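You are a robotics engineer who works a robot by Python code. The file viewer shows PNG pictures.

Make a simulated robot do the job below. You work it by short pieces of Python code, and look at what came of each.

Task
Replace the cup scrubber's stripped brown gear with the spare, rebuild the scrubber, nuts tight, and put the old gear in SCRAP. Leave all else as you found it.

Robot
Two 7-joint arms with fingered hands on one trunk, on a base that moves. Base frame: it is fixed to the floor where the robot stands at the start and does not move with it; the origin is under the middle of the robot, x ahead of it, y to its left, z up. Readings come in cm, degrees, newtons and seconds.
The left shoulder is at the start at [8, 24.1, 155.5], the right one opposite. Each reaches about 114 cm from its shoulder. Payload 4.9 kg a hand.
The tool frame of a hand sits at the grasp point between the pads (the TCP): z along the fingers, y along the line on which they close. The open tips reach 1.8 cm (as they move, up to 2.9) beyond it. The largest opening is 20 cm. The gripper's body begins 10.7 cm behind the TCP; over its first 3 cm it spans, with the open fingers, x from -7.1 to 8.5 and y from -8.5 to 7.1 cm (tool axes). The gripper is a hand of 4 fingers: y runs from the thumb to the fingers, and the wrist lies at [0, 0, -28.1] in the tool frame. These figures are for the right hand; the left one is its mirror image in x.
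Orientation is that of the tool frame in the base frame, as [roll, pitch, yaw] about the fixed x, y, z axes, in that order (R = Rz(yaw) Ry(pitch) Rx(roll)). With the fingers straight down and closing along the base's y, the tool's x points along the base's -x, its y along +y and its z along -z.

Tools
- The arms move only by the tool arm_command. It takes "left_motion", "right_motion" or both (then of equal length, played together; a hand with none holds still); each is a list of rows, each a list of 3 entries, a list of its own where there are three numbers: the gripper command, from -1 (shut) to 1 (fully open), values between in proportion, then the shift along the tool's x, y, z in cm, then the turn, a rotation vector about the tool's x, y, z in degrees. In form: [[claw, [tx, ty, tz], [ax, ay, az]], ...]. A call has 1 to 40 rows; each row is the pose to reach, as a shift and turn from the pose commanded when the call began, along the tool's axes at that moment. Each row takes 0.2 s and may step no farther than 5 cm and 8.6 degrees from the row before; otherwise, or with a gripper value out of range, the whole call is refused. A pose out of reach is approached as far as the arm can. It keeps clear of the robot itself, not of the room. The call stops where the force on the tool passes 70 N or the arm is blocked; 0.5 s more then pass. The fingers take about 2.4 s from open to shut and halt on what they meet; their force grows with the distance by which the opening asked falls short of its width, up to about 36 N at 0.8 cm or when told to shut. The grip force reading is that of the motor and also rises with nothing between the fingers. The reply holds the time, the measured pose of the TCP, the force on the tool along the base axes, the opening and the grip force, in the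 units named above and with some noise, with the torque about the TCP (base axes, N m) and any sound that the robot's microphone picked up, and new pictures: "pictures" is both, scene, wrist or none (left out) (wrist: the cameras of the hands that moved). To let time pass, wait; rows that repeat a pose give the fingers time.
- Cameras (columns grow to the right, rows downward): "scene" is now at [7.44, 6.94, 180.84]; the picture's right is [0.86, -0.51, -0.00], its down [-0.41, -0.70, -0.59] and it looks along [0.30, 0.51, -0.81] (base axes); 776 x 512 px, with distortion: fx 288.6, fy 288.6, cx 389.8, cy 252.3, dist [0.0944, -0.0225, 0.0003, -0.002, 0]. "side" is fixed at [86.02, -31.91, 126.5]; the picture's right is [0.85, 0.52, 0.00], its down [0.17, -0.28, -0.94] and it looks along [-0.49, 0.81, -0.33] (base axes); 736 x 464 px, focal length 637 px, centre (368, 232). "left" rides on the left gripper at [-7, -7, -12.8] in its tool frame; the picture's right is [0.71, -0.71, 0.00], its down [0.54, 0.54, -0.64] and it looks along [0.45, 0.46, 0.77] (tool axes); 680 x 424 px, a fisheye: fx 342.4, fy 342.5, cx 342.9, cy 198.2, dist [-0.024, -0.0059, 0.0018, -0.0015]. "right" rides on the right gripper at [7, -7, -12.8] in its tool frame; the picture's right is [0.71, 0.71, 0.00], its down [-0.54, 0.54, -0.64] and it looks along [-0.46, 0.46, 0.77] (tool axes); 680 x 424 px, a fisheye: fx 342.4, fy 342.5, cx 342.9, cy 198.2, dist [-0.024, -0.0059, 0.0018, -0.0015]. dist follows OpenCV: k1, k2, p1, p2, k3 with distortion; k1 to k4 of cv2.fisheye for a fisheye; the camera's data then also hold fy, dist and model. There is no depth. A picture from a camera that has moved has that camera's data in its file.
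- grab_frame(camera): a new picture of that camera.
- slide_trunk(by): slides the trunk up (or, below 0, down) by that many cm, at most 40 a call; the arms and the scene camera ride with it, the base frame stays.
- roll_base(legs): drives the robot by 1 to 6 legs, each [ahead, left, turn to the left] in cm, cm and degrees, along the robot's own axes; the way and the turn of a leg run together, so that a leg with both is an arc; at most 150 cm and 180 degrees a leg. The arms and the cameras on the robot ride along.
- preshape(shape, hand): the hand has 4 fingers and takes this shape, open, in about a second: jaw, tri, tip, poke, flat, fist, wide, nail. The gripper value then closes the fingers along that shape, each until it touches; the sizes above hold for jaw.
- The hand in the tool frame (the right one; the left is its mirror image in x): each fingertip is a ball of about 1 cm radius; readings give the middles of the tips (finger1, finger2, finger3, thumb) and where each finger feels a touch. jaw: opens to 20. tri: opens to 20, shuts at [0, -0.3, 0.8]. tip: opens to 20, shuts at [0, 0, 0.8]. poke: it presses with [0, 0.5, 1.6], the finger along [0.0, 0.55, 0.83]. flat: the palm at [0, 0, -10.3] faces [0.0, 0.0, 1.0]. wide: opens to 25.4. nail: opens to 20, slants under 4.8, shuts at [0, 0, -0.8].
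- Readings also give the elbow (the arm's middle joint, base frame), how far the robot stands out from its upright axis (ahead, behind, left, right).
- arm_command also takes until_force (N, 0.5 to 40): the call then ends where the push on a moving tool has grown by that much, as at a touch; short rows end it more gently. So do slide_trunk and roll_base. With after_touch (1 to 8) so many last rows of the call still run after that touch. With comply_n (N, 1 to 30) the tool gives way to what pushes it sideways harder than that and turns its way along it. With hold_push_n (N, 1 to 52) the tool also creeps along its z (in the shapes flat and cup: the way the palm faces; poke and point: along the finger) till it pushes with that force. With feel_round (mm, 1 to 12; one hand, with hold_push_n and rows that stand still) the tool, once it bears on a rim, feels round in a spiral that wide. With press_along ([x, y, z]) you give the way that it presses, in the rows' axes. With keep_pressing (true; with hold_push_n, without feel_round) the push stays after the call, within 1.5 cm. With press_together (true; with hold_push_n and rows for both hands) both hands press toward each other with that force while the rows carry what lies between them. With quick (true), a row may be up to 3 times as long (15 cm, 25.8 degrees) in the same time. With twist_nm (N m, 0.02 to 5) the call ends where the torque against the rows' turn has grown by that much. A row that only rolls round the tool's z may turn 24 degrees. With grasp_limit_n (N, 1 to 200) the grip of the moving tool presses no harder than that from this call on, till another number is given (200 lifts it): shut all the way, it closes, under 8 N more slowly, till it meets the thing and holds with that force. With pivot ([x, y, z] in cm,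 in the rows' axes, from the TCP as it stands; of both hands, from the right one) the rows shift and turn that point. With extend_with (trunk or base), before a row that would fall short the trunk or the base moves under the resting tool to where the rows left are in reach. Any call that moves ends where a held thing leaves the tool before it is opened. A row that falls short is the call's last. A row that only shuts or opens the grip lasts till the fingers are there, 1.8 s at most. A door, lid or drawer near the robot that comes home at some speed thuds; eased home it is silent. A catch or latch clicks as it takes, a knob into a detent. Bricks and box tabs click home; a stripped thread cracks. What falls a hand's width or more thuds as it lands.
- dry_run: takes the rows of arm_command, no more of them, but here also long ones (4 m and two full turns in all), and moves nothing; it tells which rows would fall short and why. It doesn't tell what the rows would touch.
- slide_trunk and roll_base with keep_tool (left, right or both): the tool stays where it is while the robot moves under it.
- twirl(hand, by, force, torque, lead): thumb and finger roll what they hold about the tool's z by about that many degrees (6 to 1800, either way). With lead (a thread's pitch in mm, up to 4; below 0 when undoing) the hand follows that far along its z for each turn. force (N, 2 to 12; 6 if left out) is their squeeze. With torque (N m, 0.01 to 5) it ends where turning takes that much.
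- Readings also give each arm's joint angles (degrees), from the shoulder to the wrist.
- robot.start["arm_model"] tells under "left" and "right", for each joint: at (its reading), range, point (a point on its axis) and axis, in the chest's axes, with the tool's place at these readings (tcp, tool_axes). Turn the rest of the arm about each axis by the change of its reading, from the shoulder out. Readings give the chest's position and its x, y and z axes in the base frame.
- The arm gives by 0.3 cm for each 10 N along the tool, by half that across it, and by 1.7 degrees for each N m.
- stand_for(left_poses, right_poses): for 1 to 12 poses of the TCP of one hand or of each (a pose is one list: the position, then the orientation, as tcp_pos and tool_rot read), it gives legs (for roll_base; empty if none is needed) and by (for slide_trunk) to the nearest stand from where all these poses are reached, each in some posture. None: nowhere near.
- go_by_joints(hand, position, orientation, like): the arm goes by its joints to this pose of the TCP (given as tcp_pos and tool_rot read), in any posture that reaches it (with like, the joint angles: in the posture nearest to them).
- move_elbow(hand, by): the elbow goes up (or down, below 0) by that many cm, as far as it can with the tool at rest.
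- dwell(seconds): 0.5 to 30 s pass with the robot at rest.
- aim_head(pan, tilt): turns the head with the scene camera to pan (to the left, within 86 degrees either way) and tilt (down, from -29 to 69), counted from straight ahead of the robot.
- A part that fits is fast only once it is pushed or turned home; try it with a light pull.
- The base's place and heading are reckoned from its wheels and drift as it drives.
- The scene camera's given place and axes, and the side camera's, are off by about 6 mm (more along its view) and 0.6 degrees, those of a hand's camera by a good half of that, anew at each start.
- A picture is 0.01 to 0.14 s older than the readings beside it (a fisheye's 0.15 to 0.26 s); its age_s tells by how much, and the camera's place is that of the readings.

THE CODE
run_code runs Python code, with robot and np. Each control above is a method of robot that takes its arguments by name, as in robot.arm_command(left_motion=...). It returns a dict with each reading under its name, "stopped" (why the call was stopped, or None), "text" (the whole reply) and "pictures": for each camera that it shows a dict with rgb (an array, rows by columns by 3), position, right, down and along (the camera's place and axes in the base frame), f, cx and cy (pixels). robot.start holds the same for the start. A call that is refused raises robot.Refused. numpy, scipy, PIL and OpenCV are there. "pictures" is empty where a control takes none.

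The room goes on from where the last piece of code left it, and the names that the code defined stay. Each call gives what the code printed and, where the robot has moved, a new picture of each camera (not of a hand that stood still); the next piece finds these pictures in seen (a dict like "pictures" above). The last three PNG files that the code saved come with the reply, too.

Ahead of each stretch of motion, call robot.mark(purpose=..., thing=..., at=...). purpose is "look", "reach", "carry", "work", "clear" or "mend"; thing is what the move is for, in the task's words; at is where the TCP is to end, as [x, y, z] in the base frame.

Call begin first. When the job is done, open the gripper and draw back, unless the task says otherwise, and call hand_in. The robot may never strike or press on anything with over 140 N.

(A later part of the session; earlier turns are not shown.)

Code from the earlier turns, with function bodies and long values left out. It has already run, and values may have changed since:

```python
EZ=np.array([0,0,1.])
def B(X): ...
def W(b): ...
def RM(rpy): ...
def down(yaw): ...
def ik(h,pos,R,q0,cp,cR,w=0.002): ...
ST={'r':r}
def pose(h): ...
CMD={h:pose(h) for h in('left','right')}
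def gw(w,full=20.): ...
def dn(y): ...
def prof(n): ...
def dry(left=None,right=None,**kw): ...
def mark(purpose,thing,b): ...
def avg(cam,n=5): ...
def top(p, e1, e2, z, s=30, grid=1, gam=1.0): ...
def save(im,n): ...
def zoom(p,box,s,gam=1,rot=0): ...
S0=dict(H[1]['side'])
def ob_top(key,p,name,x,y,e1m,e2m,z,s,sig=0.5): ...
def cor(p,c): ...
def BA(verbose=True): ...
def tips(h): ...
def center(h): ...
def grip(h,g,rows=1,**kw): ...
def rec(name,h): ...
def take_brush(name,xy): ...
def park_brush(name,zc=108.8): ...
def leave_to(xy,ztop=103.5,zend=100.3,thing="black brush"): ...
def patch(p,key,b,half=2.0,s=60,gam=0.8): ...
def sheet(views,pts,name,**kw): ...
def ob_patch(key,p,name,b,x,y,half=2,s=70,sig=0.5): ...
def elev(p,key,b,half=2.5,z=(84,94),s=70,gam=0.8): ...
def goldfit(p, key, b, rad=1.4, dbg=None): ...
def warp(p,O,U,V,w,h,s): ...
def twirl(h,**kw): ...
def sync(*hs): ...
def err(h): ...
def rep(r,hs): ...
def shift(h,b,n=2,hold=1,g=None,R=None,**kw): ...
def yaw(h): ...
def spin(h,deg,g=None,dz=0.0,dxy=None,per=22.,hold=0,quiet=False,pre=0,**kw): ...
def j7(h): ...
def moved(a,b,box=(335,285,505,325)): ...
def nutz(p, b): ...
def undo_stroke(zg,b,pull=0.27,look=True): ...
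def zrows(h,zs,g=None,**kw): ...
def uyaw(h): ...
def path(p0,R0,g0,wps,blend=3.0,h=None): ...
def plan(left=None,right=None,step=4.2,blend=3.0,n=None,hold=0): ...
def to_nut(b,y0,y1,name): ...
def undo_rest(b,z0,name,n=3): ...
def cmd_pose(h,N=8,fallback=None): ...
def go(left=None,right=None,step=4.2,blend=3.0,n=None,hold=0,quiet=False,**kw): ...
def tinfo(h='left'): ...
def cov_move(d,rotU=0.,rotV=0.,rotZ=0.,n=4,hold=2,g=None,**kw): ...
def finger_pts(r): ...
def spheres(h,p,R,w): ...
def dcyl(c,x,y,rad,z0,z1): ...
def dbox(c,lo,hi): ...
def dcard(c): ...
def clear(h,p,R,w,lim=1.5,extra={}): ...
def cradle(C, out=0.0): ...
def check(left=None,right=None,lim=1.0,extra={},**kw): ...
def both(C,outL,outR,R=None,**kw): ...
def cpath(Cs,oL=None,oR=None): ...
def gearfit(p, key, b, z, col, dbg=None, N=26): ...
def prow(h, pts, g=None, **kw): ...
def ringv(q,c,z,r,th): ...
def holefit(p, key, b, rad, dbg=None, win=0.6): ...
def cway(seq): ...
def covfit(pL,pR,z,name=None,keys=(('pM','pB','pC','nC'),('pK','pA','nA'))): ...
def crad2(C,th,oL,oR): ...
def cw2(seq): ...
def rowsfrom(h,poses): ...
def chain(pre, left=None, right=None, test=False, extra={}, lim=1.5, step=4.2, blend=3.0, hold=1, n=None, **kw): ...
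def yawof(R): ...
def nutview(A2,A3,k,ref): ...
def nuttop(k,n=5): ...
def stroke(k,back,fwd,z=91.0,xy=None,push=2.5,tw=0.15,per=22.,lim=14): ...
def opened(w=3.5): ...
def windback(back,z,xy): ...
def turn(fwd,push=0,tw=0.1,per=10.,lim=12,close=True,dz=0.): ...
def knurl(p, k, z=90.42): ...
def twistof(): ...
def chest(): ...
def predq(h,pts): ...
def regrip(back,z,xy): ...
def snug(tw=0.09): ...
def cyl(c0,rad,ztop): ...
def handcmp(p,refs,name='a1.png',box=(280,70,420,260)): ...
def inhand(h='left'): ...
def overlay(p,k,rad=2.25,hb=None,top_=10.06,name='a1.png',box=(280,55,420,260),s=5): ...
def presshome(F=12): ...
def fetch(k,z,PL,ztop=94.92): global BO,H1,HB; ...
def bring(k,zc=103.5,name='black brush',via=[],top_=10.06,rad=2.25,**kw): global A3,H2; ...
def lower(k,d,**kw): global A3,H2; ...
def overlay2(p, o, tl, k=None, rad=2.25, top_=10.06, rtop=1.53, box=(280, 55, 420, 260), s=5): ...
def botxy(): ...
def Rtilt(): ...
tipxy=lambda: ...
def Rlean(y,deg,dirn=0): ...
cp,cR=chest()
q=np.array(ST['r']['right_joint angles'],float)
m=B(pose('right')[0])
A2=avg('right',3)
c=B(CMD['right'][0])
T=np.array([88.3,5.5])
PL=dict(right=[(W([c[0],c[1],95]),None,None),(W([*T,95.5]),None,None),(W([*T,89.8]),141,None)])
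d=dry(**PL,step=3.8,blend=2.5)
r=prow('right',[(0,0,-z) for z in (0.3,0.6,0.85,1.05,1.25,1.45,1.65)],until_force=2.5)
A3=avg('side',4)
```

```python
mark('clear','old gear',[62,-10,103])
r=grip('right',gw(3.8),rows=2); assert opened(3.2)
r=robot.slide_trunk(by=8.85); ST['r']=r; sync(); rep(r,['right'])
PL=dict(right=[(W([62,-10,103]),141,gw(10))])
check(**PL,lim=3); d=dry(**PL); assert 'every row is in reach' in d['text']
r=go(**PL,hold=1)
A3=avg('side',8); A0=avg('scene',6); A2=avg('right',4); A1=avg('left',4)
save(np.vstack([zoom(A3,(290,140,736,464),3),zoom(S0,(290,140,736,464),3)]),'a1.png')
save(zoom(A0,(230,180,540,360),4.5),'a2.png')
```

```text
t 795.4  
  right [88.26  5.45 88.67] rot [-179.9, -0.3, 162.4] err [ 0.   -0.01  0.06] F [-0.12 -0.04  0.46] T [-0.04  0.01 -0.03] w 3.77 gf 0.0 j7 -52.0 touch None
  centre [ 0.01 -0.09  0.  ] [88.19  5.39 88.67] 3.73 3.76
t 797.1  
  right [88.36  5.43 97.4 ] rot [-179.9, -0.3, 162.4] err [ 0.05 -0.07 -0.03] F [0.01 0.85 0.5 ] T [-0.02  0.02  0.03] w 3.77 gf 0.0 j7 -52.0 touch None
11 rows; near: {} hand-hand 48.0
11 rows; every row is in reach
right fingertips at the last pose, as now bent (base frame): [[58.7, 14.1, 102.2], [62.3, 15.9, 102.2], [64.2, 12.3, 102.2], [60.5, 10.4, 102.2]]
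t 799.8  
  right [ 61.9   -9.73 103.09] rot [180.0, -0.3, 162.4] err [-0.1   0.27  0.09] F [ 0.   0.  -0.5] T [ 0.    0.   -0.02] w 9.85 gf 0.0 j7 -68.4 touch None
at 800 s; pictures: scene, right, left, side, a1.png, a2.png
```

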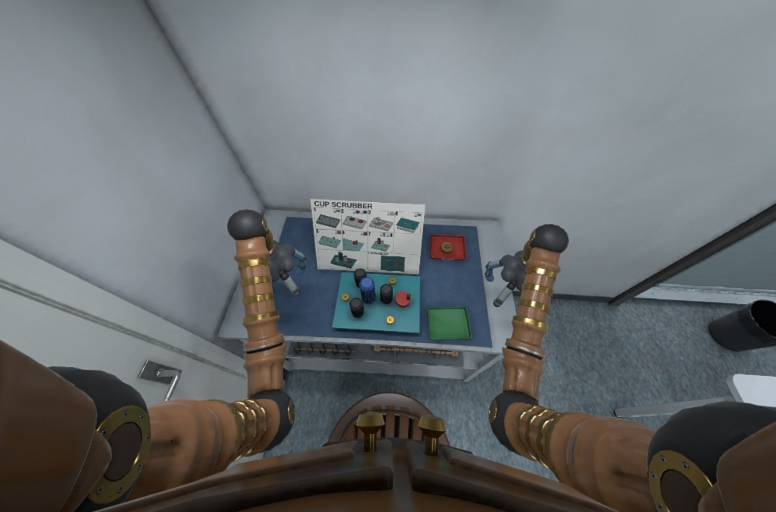

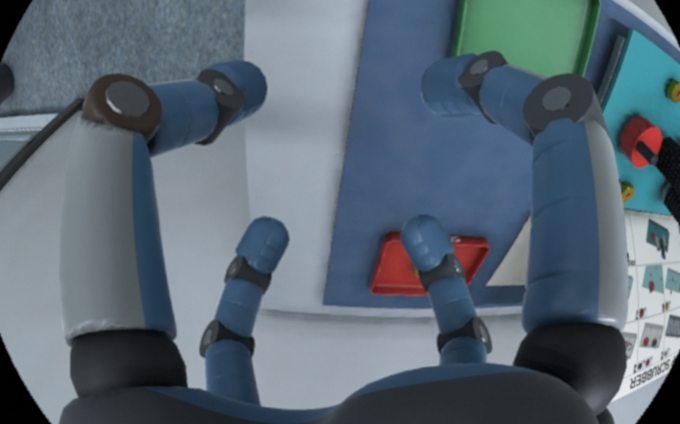

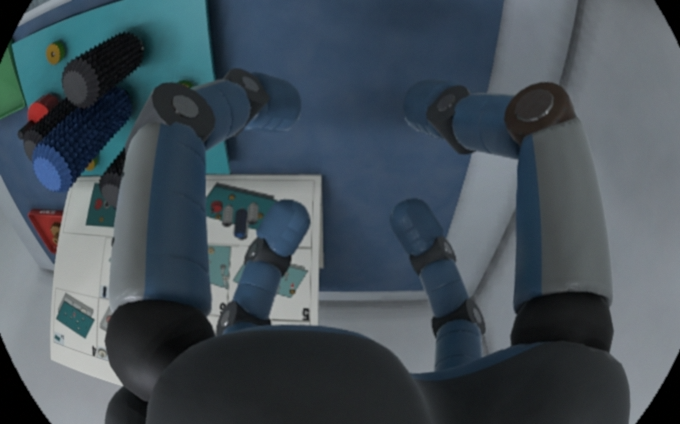

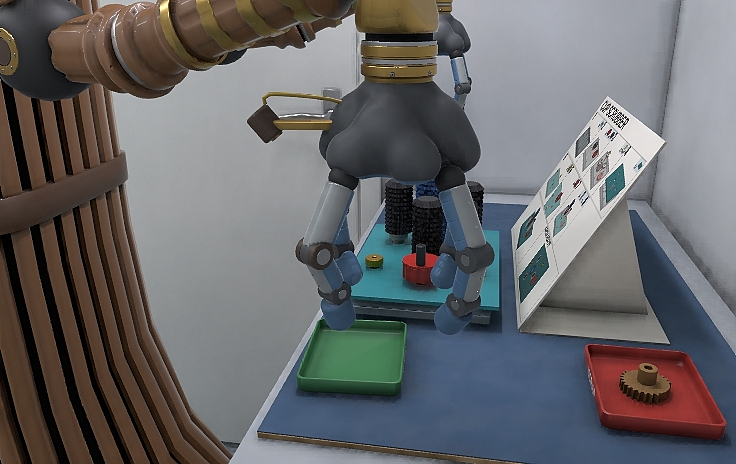

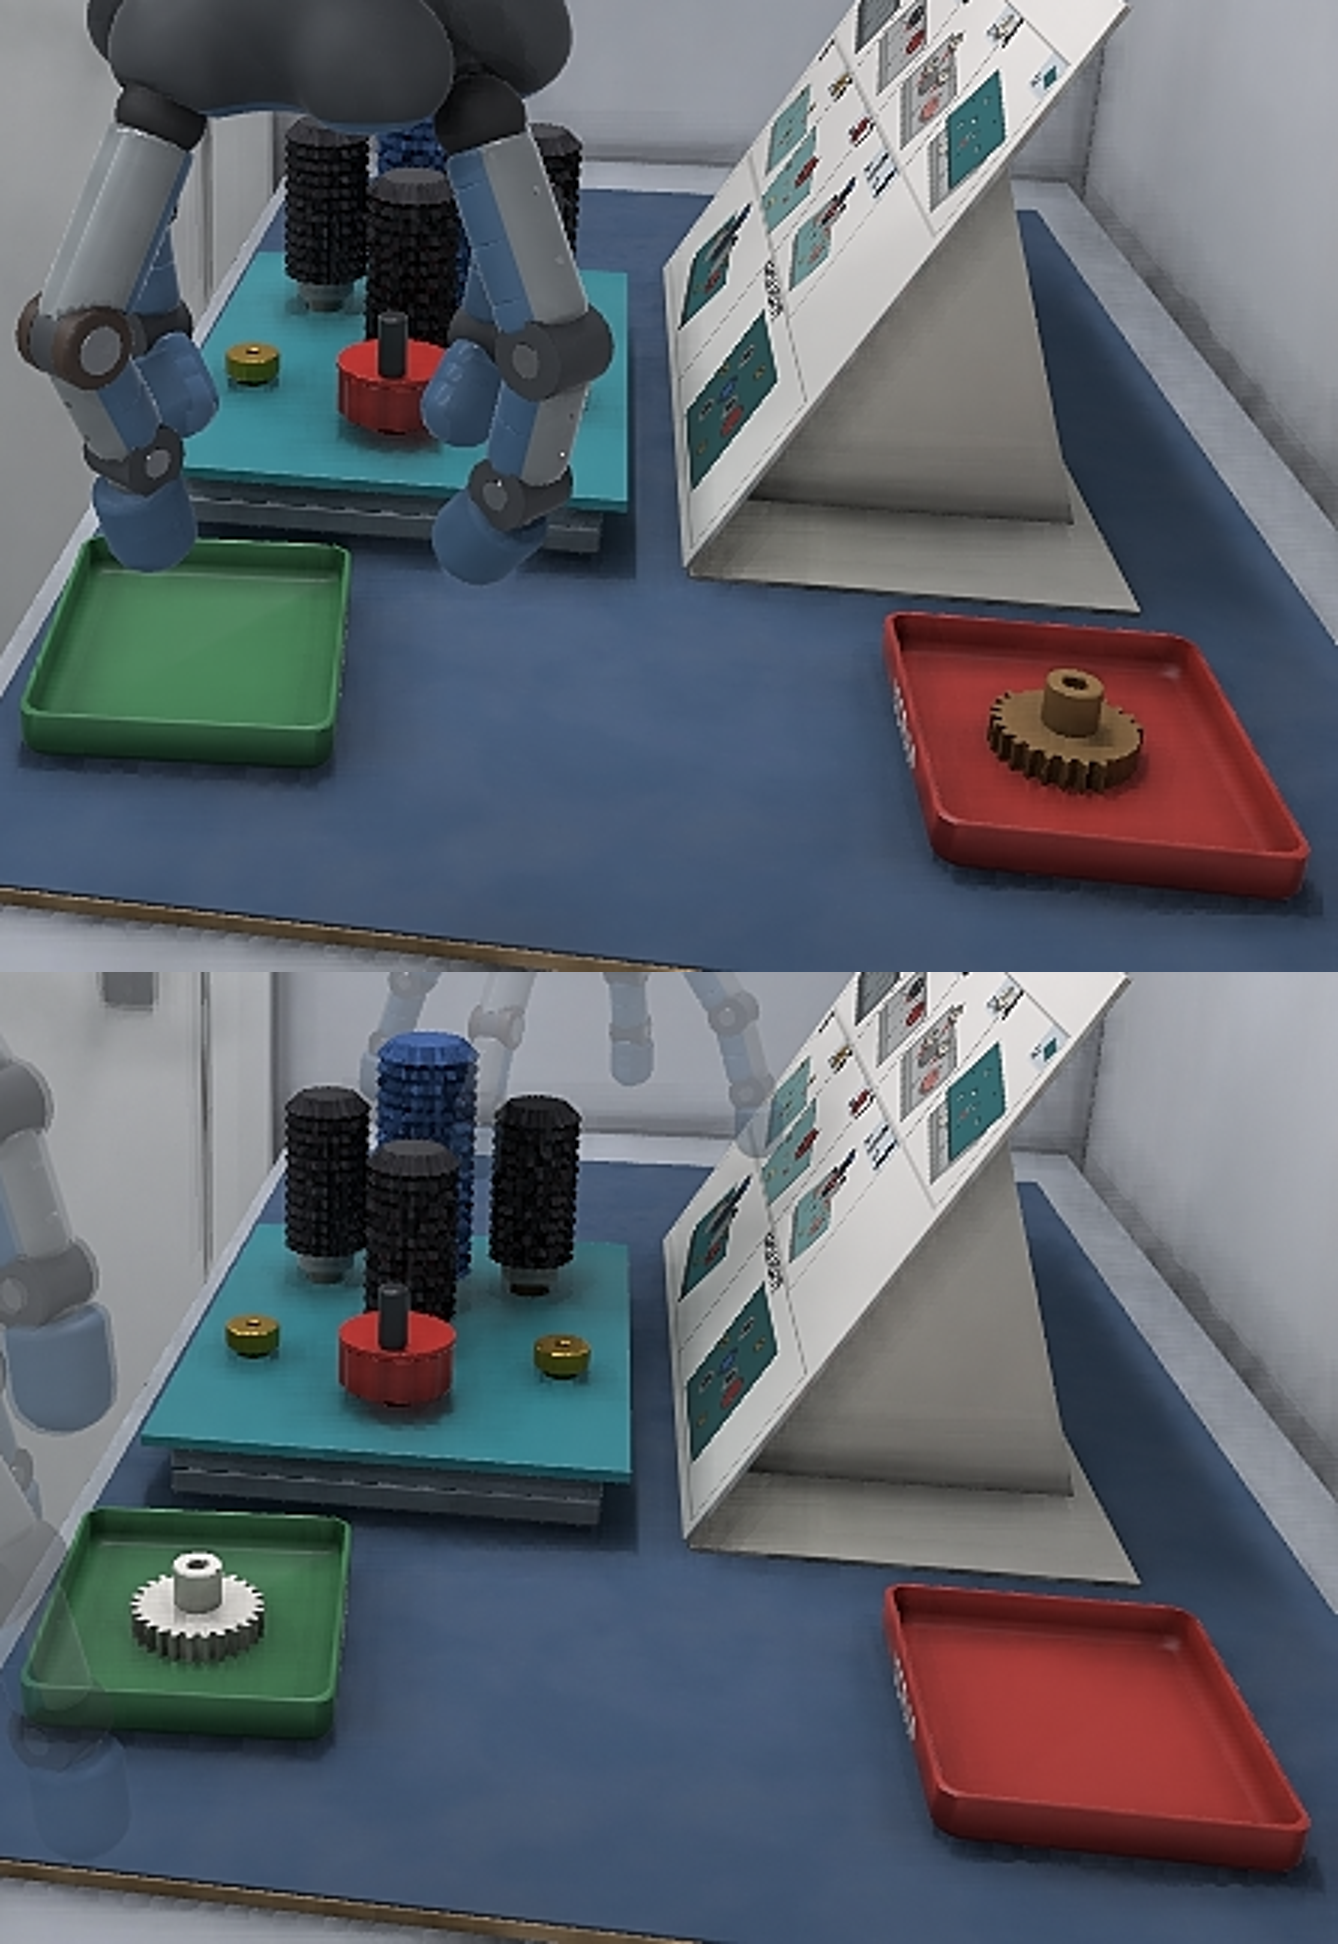

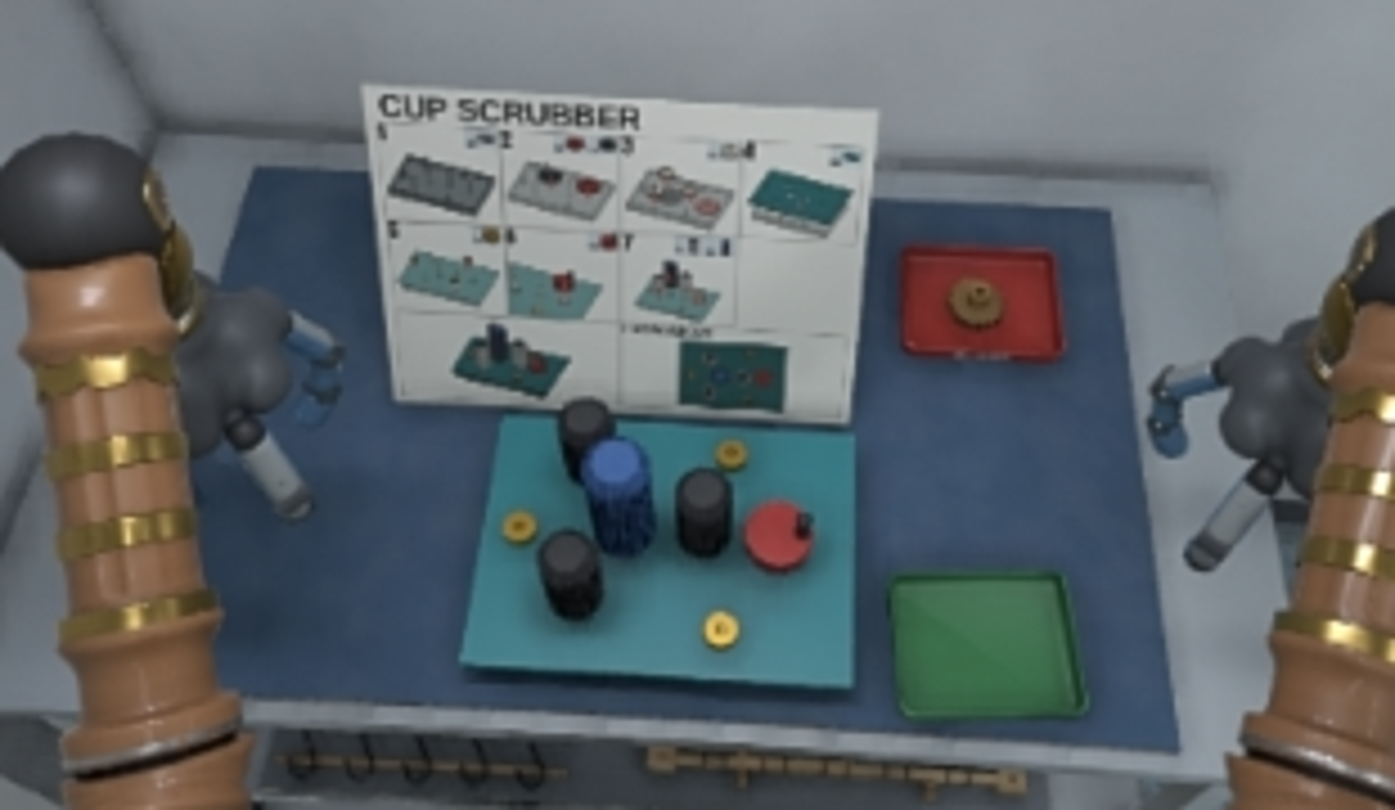

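Request:
hand_in()

```text
Handed in.
```

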